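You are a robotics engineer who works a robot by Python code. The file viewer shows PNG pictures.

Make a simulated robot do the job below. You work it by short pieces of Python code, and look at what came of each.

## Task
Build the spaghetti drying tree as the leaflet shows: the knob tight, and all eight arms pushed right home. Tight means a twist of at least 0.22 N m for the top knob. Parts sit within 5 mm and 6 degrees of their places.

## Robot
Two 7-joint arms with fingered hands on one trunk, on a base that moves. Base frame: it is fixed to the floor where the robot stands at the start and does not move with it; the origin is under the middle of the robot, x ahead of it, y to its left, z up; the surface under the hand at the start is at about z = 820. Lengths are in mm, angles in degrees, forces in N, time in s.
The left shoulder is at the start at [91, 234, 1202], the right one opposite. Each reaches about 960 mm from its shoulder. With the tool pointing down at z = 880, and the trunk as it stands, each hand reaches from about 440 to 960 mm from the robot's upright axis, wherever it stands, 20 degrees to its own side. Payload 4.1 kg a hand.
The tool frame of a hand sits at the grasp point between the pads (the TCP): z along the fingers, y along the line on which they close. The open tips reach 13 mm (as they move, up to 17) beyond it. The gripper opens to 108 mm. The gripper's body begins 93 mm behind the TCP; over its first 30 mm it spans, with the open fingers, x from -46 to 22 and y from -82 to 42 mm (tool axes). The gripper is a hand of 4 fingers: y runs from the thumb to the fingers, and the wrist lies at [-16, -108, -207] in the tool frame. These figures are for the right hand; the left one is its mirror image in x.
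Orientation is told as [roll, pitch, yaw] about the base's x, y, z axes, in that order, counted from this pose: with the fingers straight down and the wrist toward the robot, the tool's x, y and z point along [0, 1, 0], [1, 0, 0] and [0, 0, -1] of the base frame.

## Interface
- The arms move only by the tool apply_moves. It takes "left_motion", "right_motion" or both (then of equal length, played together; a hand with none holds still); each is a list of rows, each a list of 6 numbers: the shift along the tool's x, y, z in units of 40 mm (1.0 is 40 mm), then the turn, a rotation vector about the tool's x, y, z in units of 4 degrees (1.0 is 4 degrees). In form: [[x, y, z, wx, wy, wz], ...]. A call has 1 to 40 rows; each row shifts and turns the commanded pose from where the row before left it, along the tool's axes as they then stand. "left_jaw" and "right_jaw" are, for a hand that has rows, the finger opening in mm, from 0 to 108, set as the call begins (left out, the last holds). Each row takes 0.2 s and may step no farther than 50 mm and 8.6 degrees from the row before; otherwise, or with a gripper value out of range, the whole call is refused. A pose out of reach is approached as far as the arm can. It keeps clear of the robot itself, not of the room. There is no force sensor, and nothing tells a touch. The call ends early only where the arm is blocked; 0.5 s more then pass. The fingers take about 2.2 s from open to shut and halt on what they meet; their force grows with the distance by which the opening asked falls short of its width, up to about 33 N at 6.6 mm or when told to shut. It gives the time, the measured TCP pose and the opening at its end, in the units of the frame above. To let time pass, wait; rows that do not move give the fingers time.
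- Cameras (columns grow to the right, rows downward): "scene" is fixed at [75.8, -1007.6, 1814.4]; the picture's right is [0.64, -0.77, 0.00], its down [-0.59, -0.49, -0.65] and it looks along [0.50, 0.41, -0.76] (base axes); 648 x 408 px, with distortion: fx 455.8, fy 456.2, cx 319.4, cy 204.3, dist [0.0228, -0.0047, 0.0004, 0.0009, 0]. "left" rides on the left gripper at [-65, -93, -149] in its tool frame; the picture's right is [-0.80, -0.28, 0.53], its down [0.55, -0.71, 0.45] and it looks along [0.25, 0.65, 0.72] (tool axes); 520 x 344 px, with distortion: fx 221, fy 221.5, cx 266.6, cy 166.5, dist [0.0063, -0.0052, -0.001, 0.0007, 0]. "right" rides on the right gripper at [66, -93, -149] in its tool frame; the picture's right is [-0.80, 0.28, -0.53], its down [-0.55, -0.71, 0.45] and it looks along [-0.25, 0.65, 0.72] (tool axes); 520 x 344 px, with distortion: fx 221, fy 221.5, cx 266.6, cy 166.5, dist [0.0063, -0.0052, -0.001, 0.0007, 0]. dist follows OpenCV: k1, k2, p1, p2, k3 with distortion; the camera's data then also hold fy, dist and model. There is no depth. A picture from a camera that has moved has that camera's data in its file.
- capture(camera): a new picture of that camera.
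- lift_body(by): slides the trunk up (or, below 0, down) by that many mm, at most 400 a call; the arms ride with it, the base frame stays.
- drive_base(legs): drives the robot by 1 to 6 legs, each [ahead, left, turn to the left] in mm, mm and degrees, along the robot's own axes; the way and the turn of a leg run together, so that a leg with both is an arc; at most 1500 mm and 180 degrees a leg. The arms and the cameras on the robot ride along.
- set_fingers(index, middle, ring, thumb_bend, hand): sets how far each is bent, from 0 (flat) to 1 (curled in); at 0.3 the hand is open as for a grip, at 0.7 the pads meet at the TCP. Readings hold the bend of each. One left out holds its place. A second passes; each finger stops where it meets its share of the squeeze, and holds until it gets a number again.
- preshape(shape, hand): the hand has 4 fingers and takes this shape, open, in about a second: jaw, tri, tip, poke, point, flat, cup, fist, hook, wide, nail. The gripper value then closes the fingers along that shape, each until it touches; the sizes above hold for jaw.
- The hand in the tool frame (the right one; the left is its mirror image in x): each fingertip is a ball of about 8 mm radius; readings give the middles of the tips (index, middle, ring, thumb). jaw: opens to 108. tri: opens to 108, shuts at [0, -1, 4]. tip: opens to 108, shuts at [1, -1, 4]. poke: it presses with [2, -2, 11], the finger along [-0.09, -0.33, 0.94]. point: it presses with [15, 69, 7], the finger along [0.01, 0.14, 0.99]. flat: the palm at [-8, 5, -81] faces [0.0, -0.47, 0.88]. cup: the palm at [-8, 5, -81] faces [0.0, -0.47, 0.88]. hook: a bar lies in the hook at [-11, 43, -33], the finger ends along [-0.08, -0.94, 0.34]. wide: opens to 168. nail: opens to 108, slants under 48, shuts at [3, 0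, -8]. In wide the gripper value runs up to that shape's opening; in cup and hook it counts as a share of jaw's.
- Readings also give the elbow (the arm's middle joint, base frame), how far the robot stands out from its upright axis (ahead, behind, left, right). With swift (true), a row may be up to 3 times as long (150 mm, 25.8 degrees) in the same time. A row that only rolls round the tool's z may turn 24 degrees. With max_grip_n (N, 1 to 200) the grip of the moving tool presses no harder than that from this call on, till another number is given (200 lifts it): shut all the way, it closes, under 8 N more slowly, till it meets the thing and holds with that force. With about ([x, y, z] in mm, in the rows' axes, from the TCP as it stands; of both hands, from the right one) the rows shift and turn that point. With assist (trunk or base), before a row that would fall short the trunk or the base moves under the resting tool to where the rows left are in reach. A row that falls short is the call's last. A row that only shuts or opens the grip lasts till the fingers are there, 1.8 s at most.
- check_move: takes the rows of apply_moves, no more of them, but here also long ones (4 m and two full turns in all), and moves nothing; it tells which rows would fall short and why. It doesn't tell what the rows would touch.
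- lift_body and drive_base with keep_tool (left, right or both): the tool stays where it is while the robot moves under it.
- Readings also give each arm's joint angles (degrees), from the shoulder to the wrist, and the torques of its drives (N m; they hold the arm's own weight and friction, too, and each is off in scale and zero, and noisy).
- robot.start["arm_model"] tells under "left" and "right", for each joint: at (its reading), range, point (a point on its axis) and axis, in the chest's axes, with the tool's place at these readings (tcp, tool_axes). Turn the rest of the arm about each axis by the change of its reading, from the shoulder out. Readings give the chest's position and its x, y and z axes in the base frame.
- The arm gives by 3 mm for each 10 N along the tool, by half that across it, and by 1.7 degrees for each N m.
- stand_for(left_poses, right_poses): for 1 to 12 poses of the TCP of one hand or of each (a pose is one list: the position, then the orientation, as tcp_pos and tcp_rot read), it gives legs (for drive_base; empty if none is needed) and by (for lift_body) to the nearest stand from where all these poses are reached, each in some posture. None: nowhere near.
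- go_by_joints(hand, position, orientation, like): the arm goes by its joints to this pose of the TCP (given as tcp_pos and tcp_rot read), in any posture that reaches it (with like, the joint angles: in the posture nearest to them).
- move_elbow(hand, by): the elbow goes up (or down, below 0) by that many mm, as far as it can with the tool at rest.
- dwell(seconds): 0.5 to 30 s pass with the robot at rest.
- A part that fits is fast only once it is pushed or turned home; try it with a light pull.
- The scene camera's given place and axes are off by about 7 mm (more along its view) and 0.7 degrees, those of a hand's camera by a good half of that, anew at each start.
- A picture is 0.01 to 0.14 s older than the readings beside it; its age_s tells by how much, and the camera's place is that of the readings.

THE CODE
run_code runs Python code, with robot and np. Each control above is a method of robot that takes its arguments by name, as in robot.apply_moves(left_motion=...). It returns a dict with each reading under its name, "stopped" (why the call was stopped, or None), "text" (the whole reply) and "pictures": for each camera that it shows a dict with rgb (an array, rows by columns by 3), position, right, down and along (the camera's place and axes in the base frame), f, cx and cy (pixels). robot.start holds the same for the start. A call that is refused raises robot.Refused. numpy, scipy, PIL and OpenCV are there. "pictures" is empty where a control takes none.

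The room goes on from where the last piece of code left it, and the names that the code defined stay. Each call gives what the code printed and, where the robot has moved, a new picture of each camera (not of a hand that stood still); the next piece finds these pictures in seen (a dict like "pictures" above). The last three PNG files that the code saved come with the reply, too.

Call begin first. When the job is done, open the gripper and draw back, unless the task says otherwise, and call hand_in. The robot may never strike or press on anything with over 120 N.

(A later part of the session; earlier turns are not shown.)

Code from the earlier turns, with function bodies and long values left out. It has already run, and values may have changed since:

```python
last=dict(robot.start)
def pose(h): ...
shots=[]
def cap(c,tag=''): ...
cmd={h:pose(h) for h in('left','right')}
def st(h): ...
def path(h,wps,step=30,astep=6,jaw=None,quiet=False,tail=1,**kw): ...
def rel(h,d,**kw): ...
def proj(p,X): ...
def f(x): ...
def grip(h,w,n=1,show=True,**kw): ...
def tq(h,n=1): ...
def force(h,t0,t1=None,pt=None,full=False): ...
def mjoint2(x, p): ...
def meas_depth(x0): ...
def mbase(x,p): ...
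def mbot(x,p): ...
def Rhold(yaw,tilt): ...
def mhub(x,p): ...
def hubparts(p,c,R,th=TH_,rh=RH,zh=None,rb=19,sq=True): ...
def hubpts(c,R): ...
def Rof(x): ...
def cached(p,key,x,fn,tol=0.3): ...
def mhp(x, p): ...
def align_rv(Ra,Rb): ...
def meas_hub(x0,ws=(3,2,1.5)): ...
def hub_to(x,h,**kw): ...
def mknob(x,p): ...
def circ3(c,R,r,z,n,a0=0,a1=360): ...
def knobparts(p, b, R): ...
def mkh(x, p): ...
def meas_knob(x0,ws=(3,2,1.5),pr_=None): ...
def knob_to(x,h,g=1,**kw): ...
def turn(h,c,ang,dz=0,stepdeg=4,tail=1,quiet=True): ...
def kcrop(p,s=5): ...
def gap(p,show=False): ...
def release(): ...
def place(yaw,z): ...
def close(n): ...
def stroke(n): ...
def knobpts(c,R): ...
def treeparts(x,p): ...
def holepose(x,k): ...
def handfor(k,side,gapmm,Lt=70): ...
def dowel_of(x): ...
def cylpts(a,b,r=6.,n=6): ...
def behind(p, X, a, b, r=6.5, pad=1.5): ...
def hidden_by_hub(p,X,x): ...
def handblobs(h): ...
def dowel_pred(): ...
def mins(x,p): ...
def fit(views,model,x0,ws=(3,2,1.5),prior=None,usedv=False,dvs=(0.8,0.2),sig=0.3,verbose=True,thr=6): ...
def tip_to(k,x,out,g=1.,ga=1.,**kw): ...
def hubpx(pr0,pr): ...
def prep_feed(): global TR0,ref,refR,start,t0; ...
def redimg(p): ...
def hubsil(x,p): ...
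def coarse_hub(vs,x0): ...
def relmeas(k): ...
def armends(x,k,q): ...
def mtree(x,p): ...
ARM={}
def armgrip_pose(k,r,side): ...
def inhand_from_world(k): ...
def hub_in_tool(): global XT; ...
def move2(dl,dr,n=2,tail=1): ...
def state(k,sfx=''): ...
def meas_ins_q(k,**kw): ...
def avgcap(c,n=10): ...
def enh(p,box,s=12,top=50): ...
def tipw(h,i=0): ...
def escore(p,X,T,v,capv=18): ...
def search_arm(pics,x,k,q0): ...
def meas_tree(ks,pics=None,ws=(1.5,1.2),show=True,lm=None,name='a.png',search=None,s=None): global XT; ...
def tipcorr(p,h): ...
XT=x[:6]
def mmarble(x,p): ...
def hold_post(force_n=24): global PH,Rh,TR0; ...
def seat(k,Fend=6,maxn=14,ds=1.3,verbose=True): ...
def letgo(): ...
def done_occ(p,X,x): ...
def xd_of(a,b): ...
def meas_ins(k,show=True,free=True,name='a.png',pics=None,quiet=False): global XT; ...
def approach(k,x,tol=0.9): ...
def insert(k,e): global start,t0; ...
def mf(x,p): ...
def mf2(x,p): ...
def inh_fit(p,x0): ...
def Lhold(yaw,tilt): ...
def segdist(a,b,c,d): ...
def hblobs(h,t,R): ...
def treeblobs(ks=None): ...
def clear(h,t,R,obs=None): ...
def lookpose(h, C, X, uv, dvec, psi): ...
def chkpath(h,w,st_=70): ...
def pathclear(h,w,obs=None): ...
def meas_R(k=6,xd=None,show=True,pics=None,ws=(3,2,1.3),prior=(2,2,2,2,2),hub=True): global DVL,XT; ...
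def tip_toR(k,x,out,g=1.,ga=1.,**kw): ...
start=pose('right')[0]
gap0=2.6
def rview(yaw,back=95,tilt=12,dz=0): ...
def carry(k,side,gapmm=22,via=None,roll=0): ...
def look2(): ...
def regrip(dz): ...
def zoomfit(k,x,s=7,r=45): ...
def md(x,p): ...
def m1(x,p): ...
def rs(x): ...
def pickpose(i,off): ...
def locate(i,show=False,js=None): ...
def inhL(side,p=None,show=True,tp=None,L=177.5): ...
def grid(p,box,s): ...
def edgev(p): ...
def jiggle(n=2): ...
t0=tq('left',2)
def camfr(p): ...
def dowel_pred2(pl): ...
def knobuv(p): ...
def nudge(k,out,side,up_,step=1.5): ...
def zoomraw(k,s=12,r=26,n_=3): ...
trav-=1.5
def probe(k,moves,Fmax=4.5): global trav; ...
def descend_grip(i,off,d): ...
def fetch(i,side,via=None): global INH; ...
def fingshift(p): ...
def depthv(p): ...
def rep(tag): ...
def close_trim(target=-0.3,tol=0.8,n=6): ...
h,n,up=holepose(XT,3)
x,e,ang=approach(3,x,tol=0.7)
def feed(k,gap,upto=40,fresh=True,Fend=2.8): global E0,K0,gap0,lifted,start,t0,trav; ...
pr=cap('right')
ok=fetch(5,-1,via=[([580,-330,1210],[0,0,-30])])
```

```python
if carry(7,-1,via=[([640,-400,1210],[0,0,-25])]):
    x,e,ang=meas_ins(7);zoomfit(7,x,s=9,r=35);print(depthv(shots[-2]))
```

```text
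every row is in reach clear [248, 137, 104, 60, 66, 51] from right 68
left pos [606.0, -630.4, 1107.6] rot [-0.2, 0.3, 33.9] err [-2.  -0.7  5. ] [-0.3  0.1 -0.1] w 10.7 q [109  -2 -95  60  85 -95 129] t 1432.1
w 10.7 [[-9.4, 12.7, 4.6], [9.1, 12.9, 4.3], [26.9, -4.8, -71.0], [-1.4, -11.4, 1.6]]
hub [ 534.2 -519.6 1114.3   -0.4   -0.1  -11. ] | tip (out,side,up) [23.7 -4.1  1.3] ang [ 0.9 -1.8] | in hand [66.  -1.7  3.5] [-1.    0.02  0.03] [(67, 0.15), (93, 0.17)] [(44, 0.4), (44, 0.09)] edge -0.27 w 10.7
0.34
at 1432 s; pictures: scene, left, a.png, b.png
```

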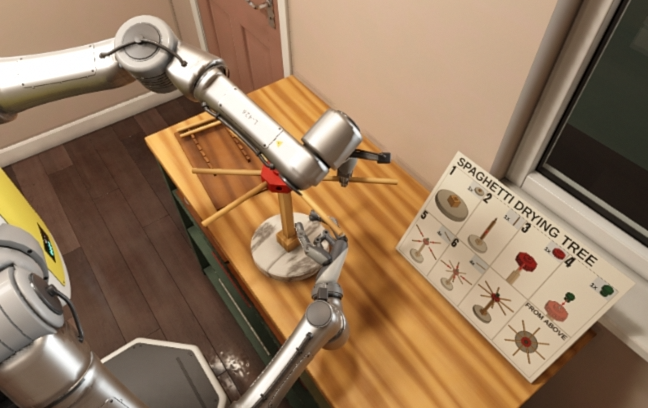

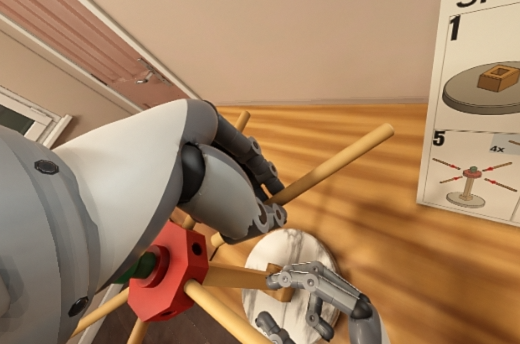

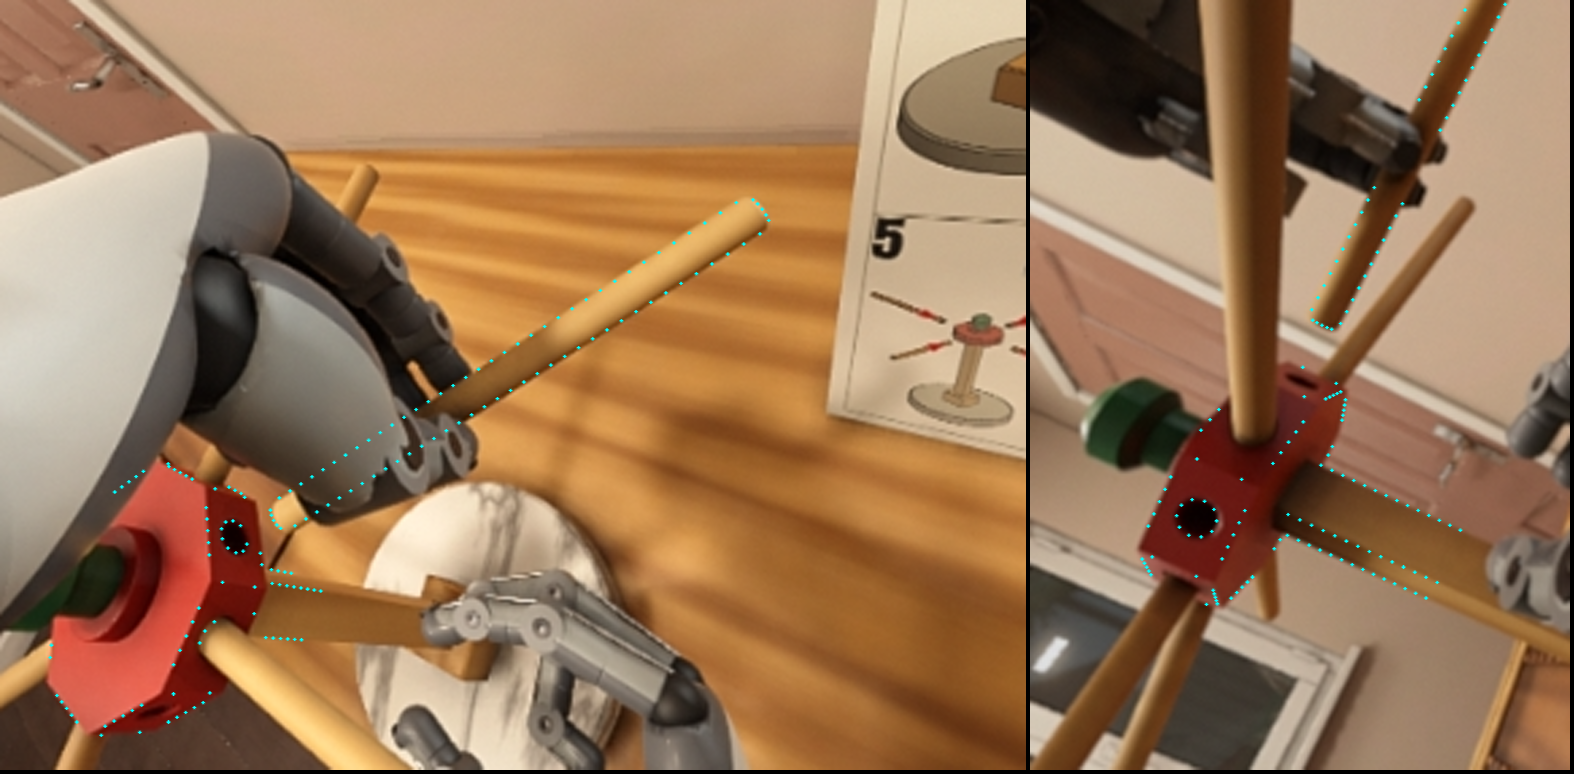

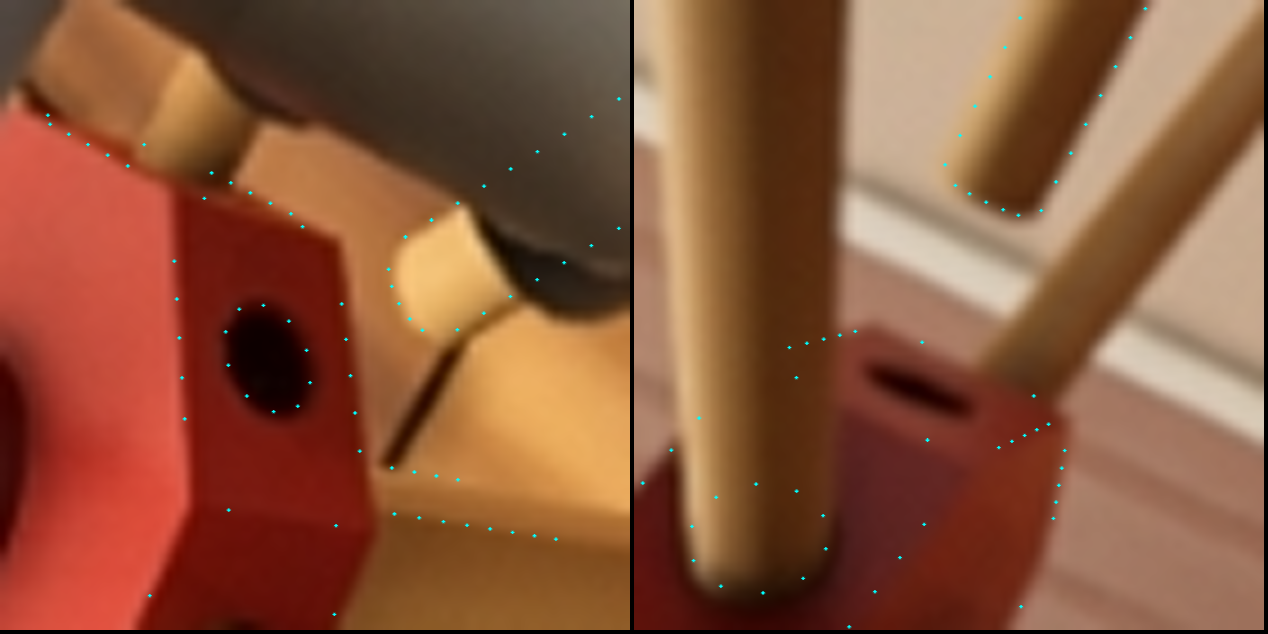

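```python
h,n,up=holepose(XT,7);print(chkpath('left',[(cmd['left'][0]-n*58,None)],10),last['left_elbow'])
x,e,ang=approach(7,x,tol=0.7);zoomfit(7,x,s=10,r=30)
```

```text
(True, 'every row is in reach') [426.3, -343.4, 1374.7]
hub [ 533.  -519.  1116.3   -0.4   -0.1  -10.8] | tip (out,side,up) [ 8.5 -0.9  1.5] ang [-0.5 -1.1] | in hand [68.1 -2.8 -0.5] [-1.    0.01  0.04] [(44, 0.12), (98, 0.18)] [(26, 0.3), (53, 0.11)] edge 0.25 w 9.8
hub [ 534.7 -520.1 1116.5   -0.4   -0.5  -10.8] | tip (out,side,up) [ 2.2 -0.2 -0.5] ang [-1.2 -0.6] | in hand [65.6 -2.5 -1.4] [-1.    0.    0.04] [(38, 0.16), (97, 0.18)] [(29, 0.22), (21, 0.26)] edge 0.49 w 9.8
at 1435 s; pictures: scene, left, a.png, b.png
```

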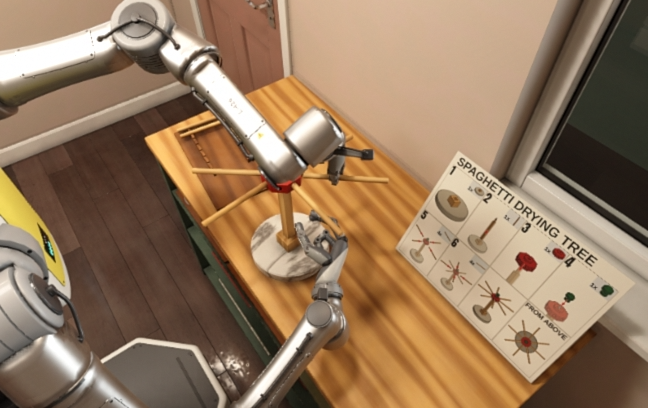

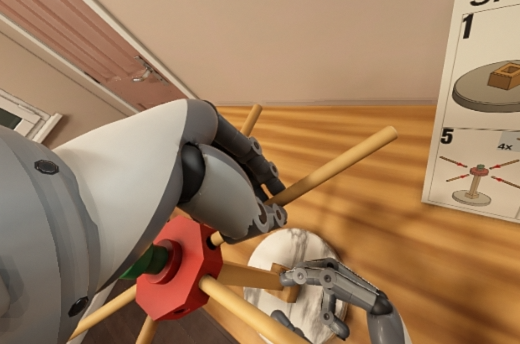

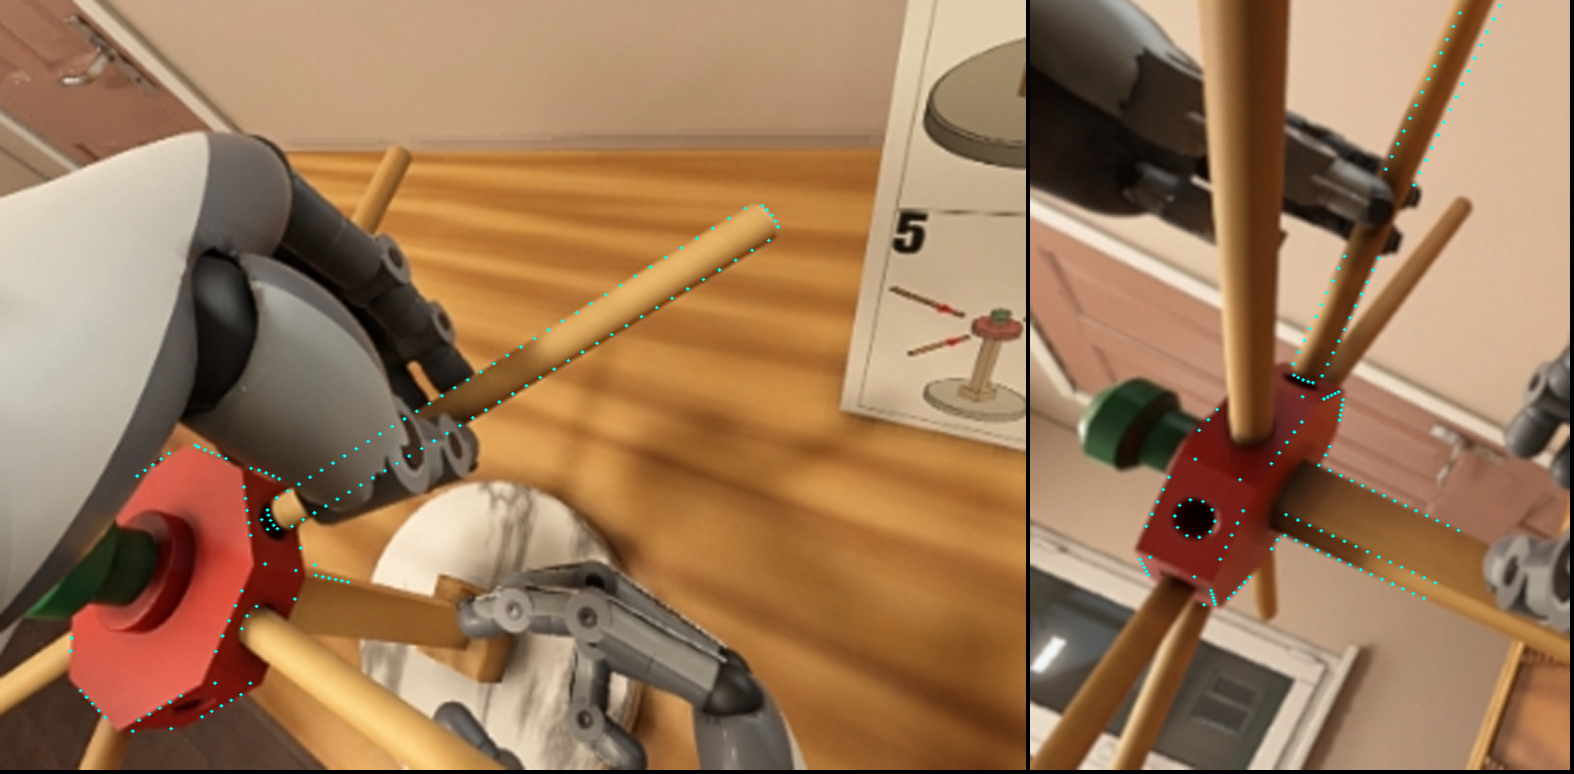

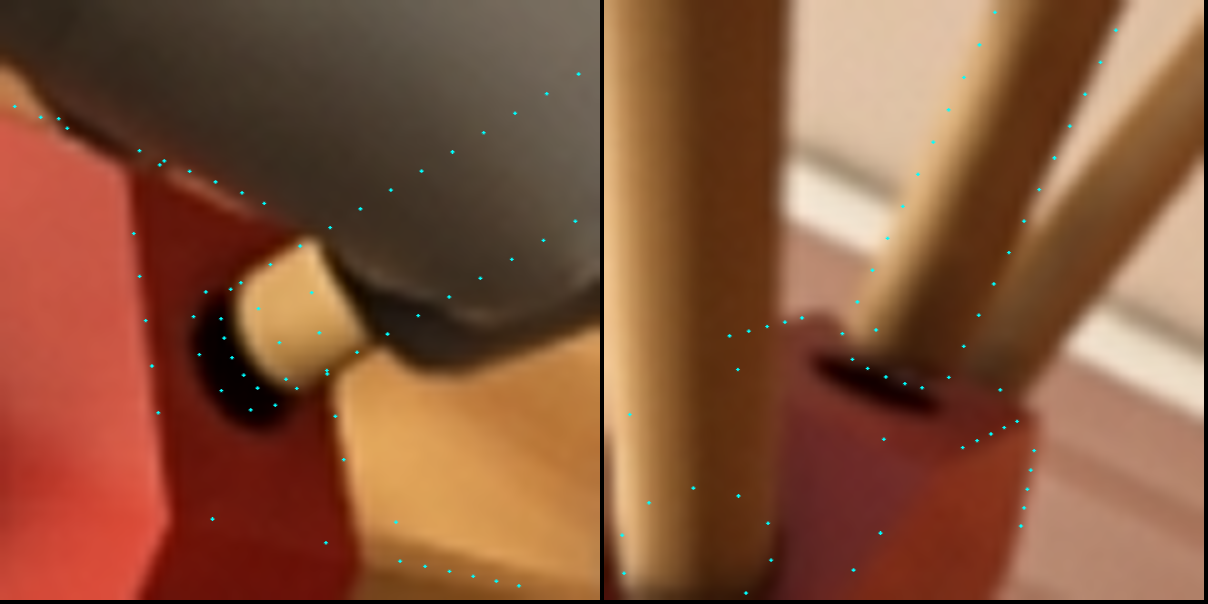

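```python
print('depth',depthv(avgcap('left',2)),fingshift(shots[-1]),last['left_fingertips'])
nudge(7,-1.0,-1.3,0.7)
pl,pr=zoomraw(7);print('depth',depthv(pl))
```

```text
depth -0.07 (array([0.25, 0.5 ]), np.float32(0.6888762)) [[-9.4, 12.0, 4.0], [9.1, 12.9, 4.3], [26.9, -4.8, -71.0], [0.0, -12.4, 2.9]]
knob [110.68 186.24] edge 0.51
depth -0.05
at 1437 s; pictures: scene, b.png
```

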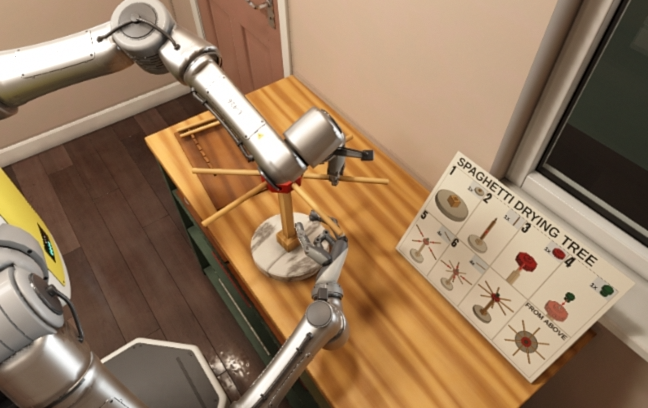

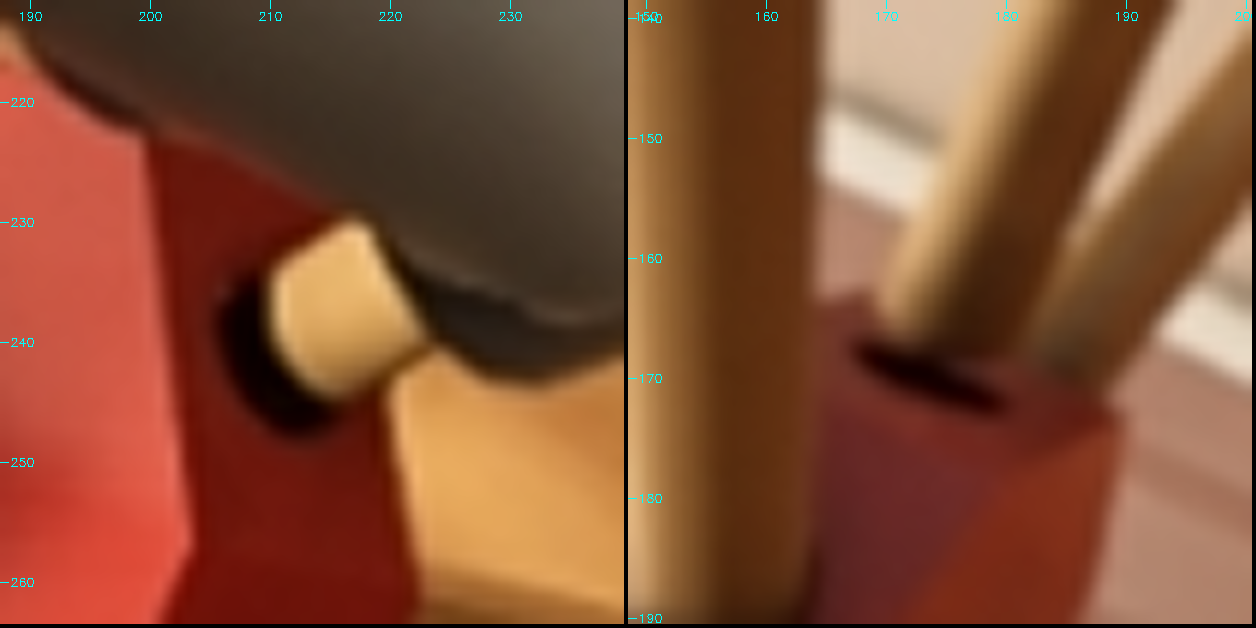

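```python
dep,why=feed(7,3.0);pl,pr=look2()
```

```text
-1.5 net -1.5 F -0.1 -0.3 0.1 w 9.7 edge 0.5 knob 0.0 0.0
0.0 net -0.1 F 0.1 -0.0 0.1 w 10.9 edge 0.3 knob -0.0 0.1
1.5 net 1.1 F -0.0 -0.1 -0.0 w 9.3 edge 0.3 knob -0.3 0.3
3.0 net 0.2 F -0.1 0.0 0.1 w 10.0 edge 0.3 knob -1.8 2.6 hub pushed
at 1440 s; pictures: scene, left, a.png
```

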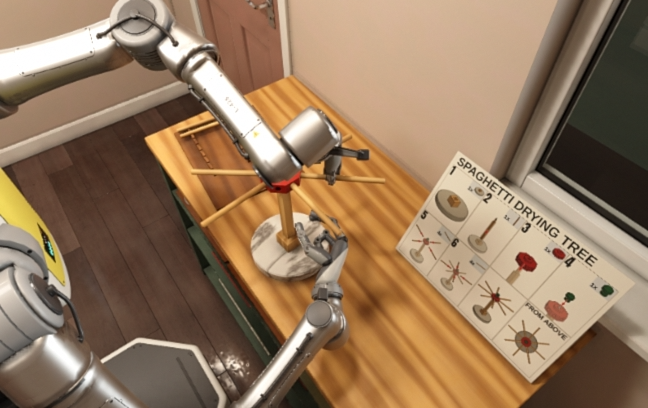

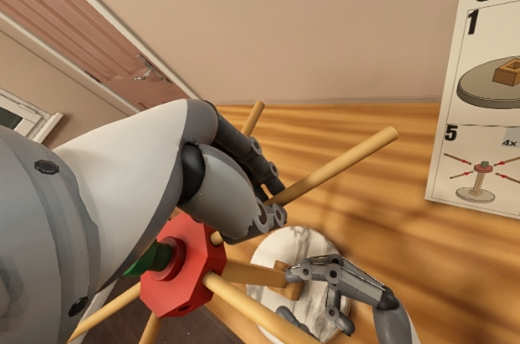

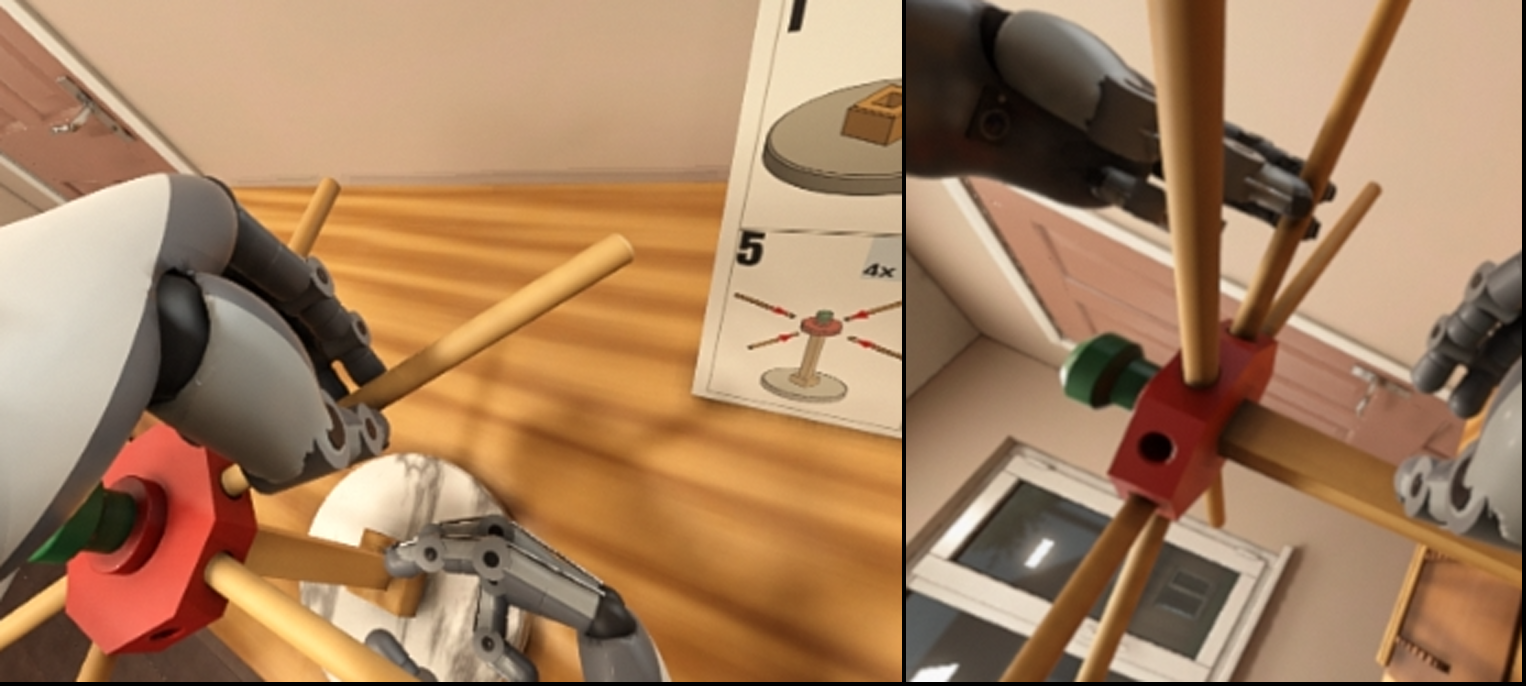

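```python
XT_=XT.copy();pl,pr=zoomraw(7,s=14,r=22,n_=5);print(depthv(pl),knobuv(pr)-K0)
x,e,ang=meas_ins(7,free=False,pics=(pl,pr))
```

```text
knob [108.8  188.83] edge 0.29
-0.27 [-1.84  2.62]
hub [ 531.4 -518.9 1115.8   -0.8   -0.4  -10.7] | tip (out,side,up) [-1.9 -0.8 -0.4] ang [-1.4 -0.6] | in hand [67.  -3.2  0.1] [-1.   -0.    0.04] [(38, 0.12), (93, 0.13)] [(43, 0.32), (49, 0.22)] edge 0.29 w 10.0
at 1440 s; pictures: b.png, a.png
```

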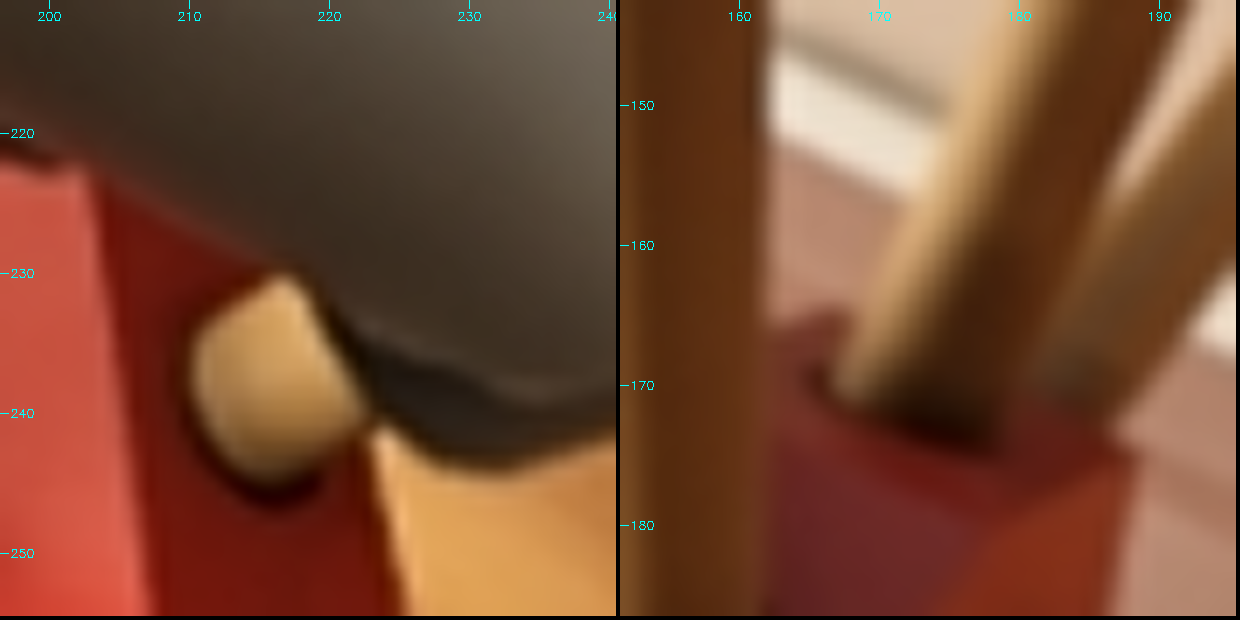

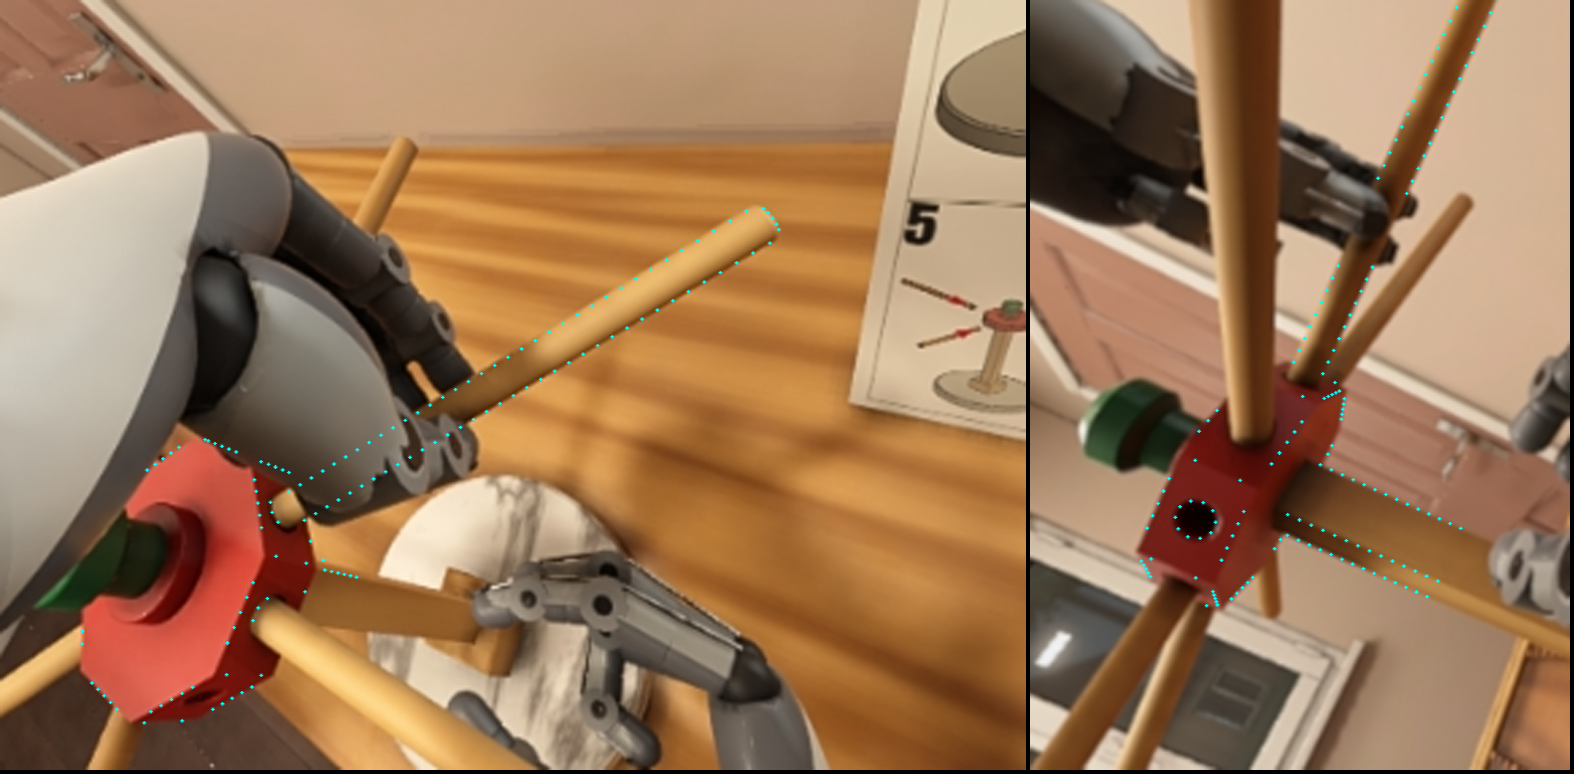

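```python
XT=XT_.copy()
F=probe(7,[(0,-0.6,0.7),(-1,0,0),(-1,0,0)])
pl,pr=zoomraw(7,s=14,r=22,n_=3)
```

```text
(0, -0.6, 0.7) 3.0 F 0.5 0.4 0.3 w 10.6 edge 0.3 knob -0.2 0.2
(-1, 0, 0) 4.0 F 0.3 0.6 -0.5 w 10.8 edge 0.2 knob -0.1 0.1
(-1, 0, 0) 5.0 F -0.2 -0.2 0.5 w 10.8 edge 0.2 knob -0.3 0.4
knob [110.32 186.63] edge 0.24
at 1443 s; pictures: scene, b.png
```

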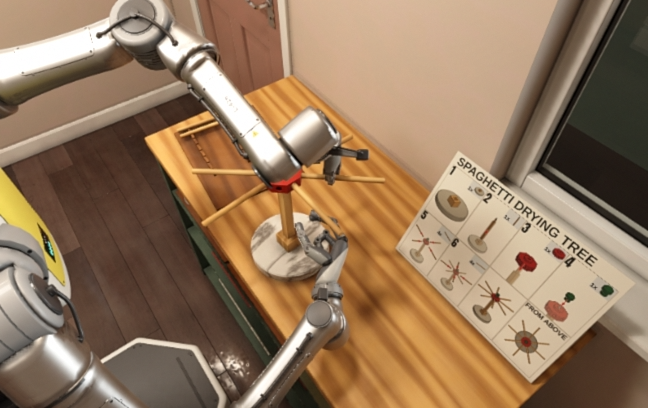

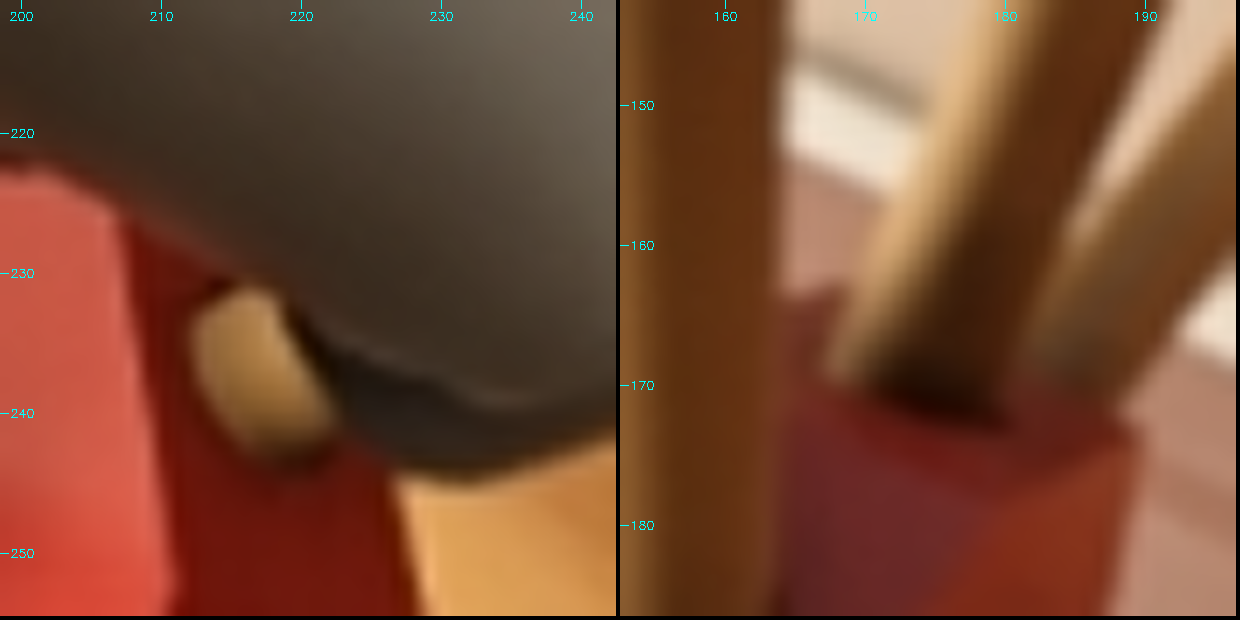

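```python
lifted=0
dep,why=feed(7,3.0,fresh=False);pl,pr=look2()
```

```text
8.0 net 7.4 F 0.3 0.5 -0.5 w 11.2 edge 0.2 knob -0.5 0.5
11.0 net 10.2 F -0.3 -0.7 0.9 w 10.0 edge 0.3 knob -0.5 0.7
14.0 net 12.1 F -0.5 -0.7 0.4 w 10.6 edge 0.3 knob -1.6 1.6
17.0 net 15.9 F 0.2 0.0 -0.3 w 9.8 edge 0.3 knob -0.7 1.0
20.0 net 17.7 F -0.4 -0.4 0.6 w 9.4 edge 0.5 knob -1.6 2.0
22.0 net 20.1 F -0.3 -0.1 0.2 w 9.5 edge 0.5 knob -1.1 1.7
24.0 net 22.9 F -0.6 -0.9 0.9 w 9.9 edge 0.5 knob -0.7 1.1
25.1 net 23.2 F -0.4 -0.5 0.3 w 10.0 edge 0.5 knob -1.3 1.7
26.2 net 23.3 F -0.6 -0.5 0.3 w 10.0 edge 0.5 knob -1.8 2.7
27.3 net 23.5 F -0.4 -0.4 -0.2 w 10.3 edge 0.5 knob -2.0 3.6
28.4 net 23.2 F -0.5 -0.3 0.4 w 10.1 edge 0.5 knob -2.8 5.0
29.5 net 22.9 F -0.5 -0.4 -0.3 w 9.2 edge 0.3 knob -3.8 6.1
30.6 net 23.1 F -0.7 -0.6 0.3 w 9.9 edge 0.2 knob -4.3 7.1
31.7 net 23.5 F -1.1 -0.5 -0.0 w 9.2 edge 0.2 knob -4.5 7.8
32.8 net 24.0 F -3.8 -0.9 0.6 w 9.4 edge -0.0 knob -4.7 8.4 force
at 1458 s; pictures: scene, left, a.png
```

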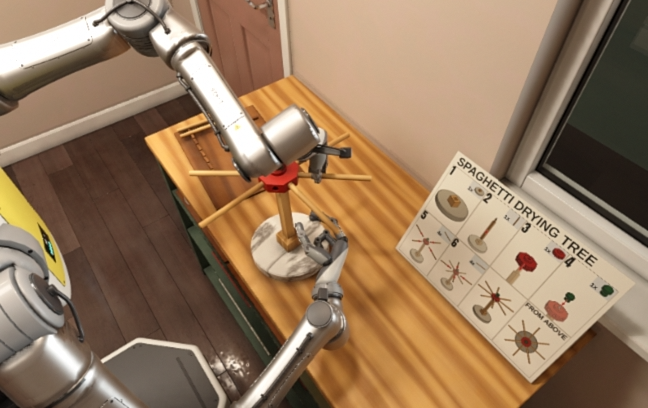

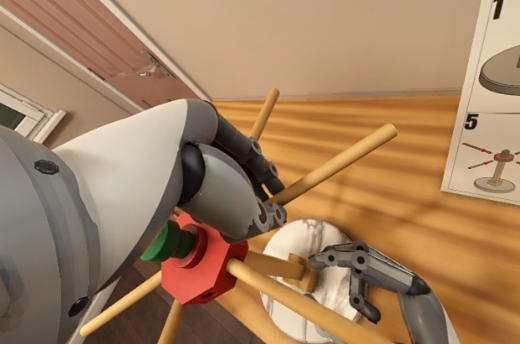

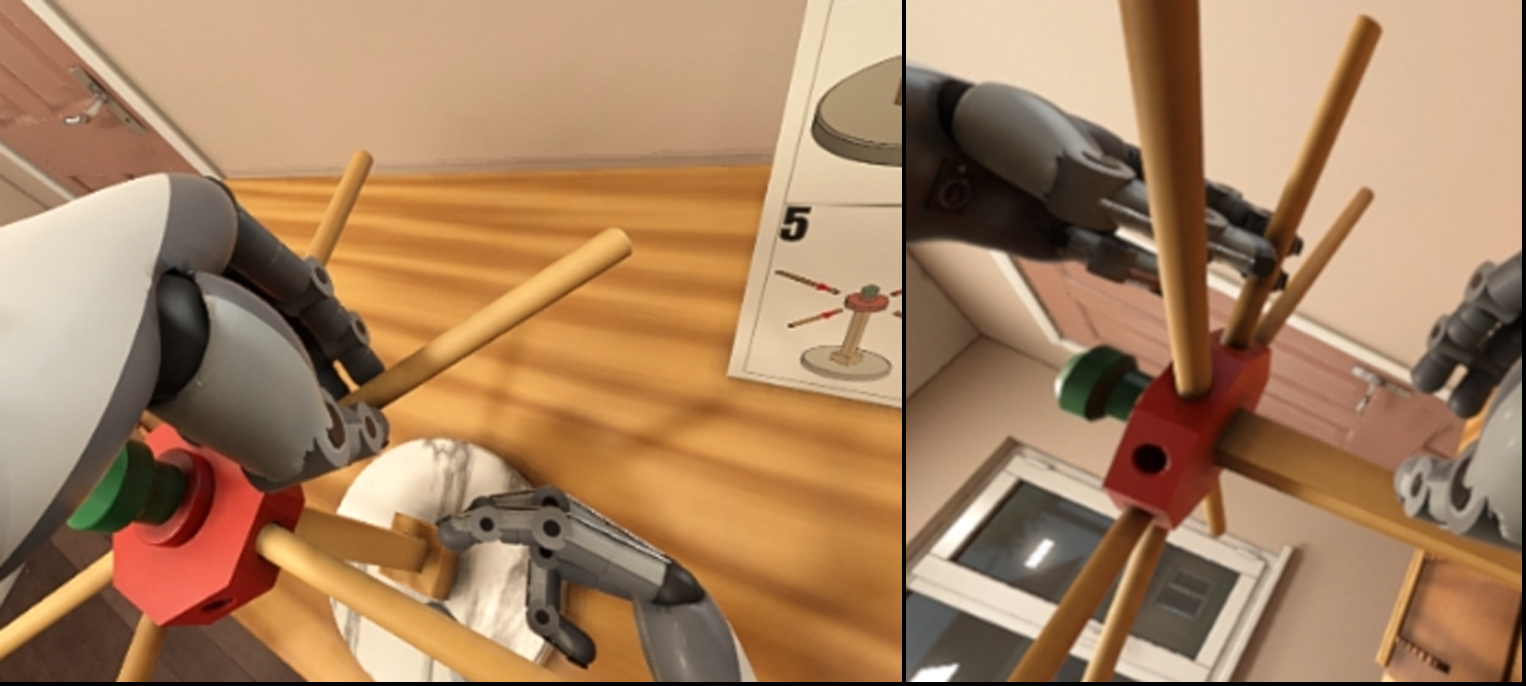

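```python
nudge(7,0.8,0,0)
grip('left',24,1,show=False);grip('left',24,1,show=False);rel('left',[0,0,108],step=10,tail=1,quiet=True)
DONE=[2,6,0,4,3,7];ARM[7]=np.array([23.5,0,-1.5])
pr=cap('right');print('knob',knobuv(pr)-K0)
ok=fetch(6,-1,via=[([640,-400,1215],[0,0,-25])]);print(ok)
if ok: p=rep('lifted')
```

```text
knob [ 0.54 -0.57]
every row is in reach [44, 100, 107, 273]
left pos [718.3, -28.6, 884.2] rot [-0.1, -0.2, -110.7] err [-0.7 -3.1  2.2] [-0.2  0.2 -0.1] w 24.2 q [ 60  62 -73  62 130 -72 -97] t 1472.9
dowel 6 offset [ 1.7  0.1 -0.1 -0. ] [(65, 0.19)]
down: off in tool [-0.1  3.5 -0.2] sh 3.1 F [ 0.3 -0.5 -0.2]
  trim [-0.1  0.4  0.7]
  closed at z 850.5 depth -2.0 shift [1. 2.] w 5.5
  closed at z 852.2 depth -1.18 shift [0.5 2. ] w 8.0
  closed at z 853.6 depth 0.93 shift [0.25 2.  ] w 8.1
  closed at z 851.6 depth 0.34 shift [0.   0.75] w 7.0
lifted 8.2 0.5
True
lifted z 876.7 edge 0.5 depth 0.08 shift [0.  0.5] w 8.2 tips 8.0 [0.68, 0.68, 1.0, 0.67]
at 1494 s; pictures: scene, left, b.png
```

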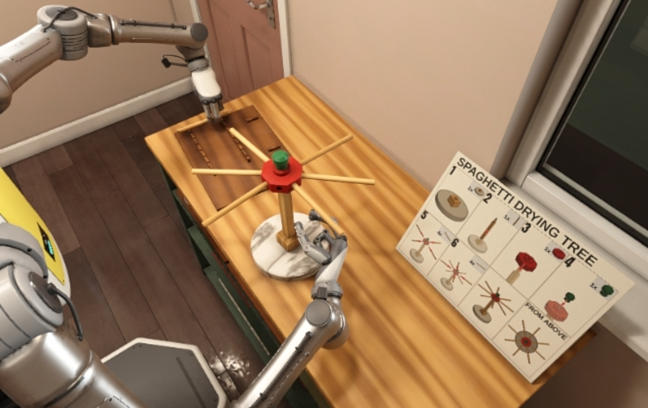

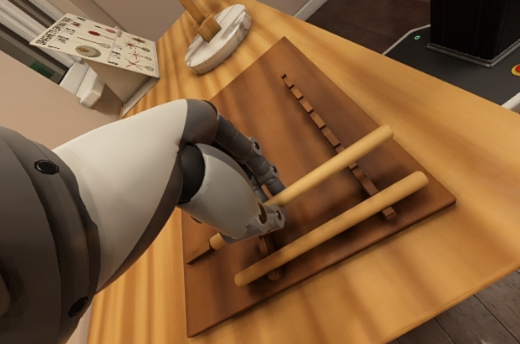

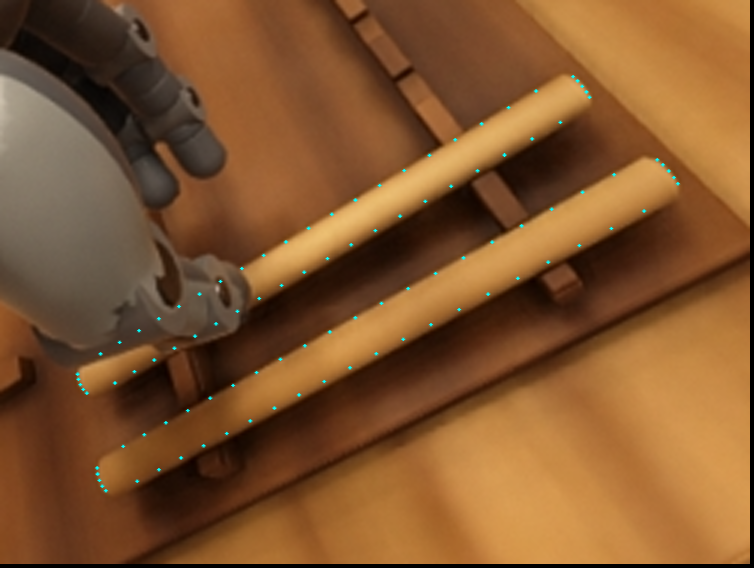

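```python
if carry(5,-1,via=[([500,-420,1212],[0,0,-70])]):
    x,e,ang=meas_ins(5);zoomfit(5,x,s=9,r=35);print(depthv(shots[-2]))
```

```text
every row is in reach clear [277, 134, 72, 45, 65, 52] from right 74
left pos [421.5, -596.2, 1108.1] rot [0.0, -0.3, -55.9] err [-3.1 -1.1  2.9] [-0.2 -0.2 -0.1] w 7.3 q [103  24 -92 120  53 -61  90] t 1505.5
w 7.3 [[-9.2, 11.8, 3.4], [9.7, 11.0, 4.4], [27.6, -4.4, -71.0], [-0.3, -13.0, 3.2]]
hub [ 535.9 -518.7 1114.3   -0.1   -0.1  -10.9] | tip (out,side,up) [26.  -0.3  2.5] ang [ 0.  -0.5] | in hand [70.  -0.3  3.6] [-1.    0.    0.01] [(71, 0.16), (87, 0.12)] [(46, 0.31), (16, 0.15)] edge 0.77 w 7.3
-0.63
at 1505 s; pictures: scene, left, a.png, b.png
```

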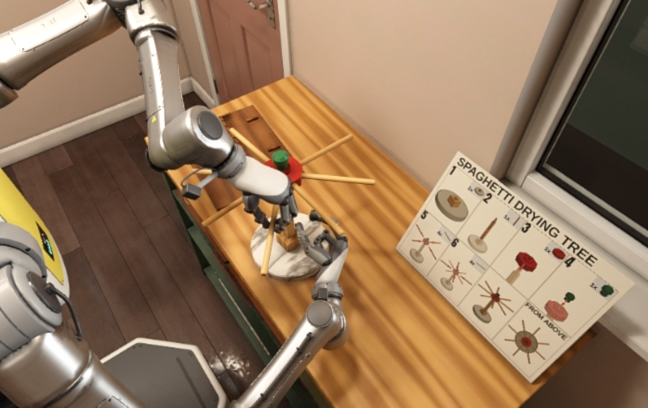

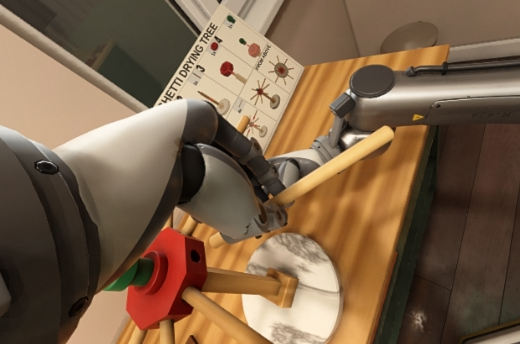

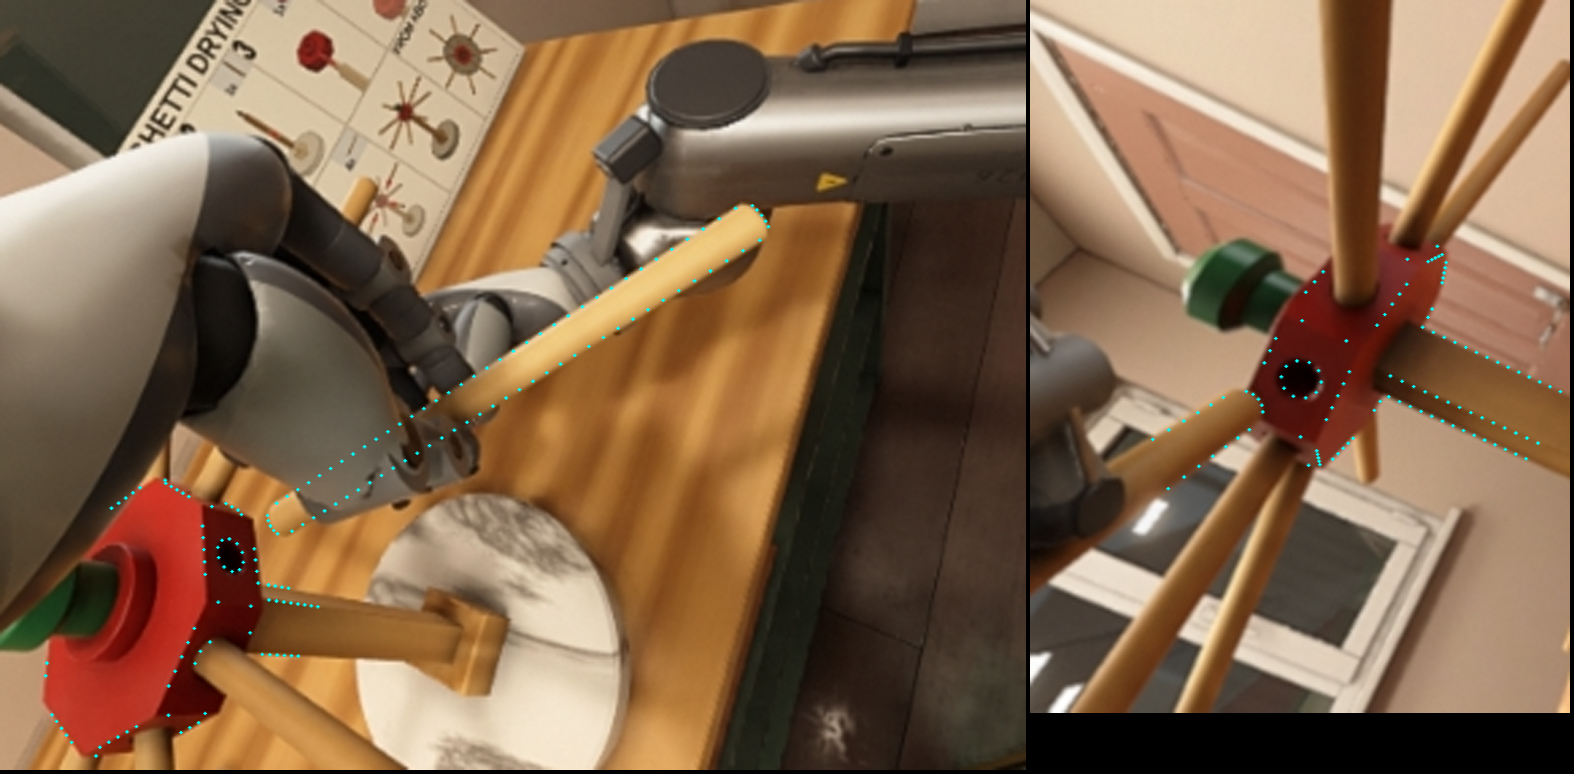

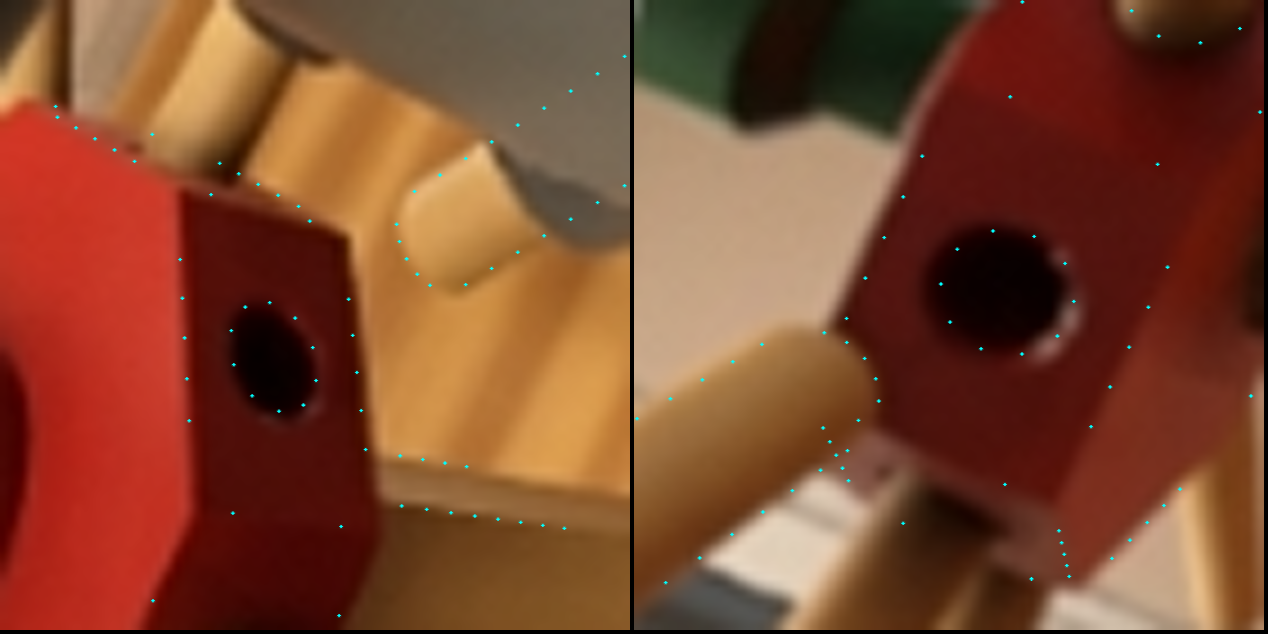

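```python
w=[rview(y_,80) for y_ in(0,10,20,28)]
ok,c=chkpath('right',w);print(c,pathclear('right',w),pathclear('right',w,hblobs('left',*pose('left'))),[ (w[-1][0]+w[-1][1]@np.array(v)).round(0) for v in([-16,-108,-207],[0,42,-120])])
if ok:
    path('right',w,step=12,astep=4,tail=2);print(last['right_elbow'])
    x,e,ang=meas_ins(5,free=False);zoomfit(5,x,s=9,r=35)
```

```text
every row is in reach [42, 41, 41, 41] [82, 90, 101, 113] [array([ 571., -814.,  949.]), array([ 665., -672.,  983.])]
right pos [571.5, -584.8, 1010.3] rot [102.1, 0.1, 27.9] err [-1.1  3.   2.2] [ 0.   0.1 -0.1] w 24.7 q [ 39  26  -9  53 129 -93   8] t 1508.8
[242.6, -734.5, 1043.5]
hub [ 535.8 -518.7 1114.3   -0.1    0.   -11.2] | tip (out,side,up) [25.6  1.   2.2] ang [ 0.2 -0.7] | in hand [70.4  0.5  3.8] [-1.   -0.    0.01] [(71, 0.14), (77, 0.13)] [(45, 0.13), (18, 0.42)] edge 0.79 w 7.3
at 1509 s; pictures: scene, right, a.png, b.png
```

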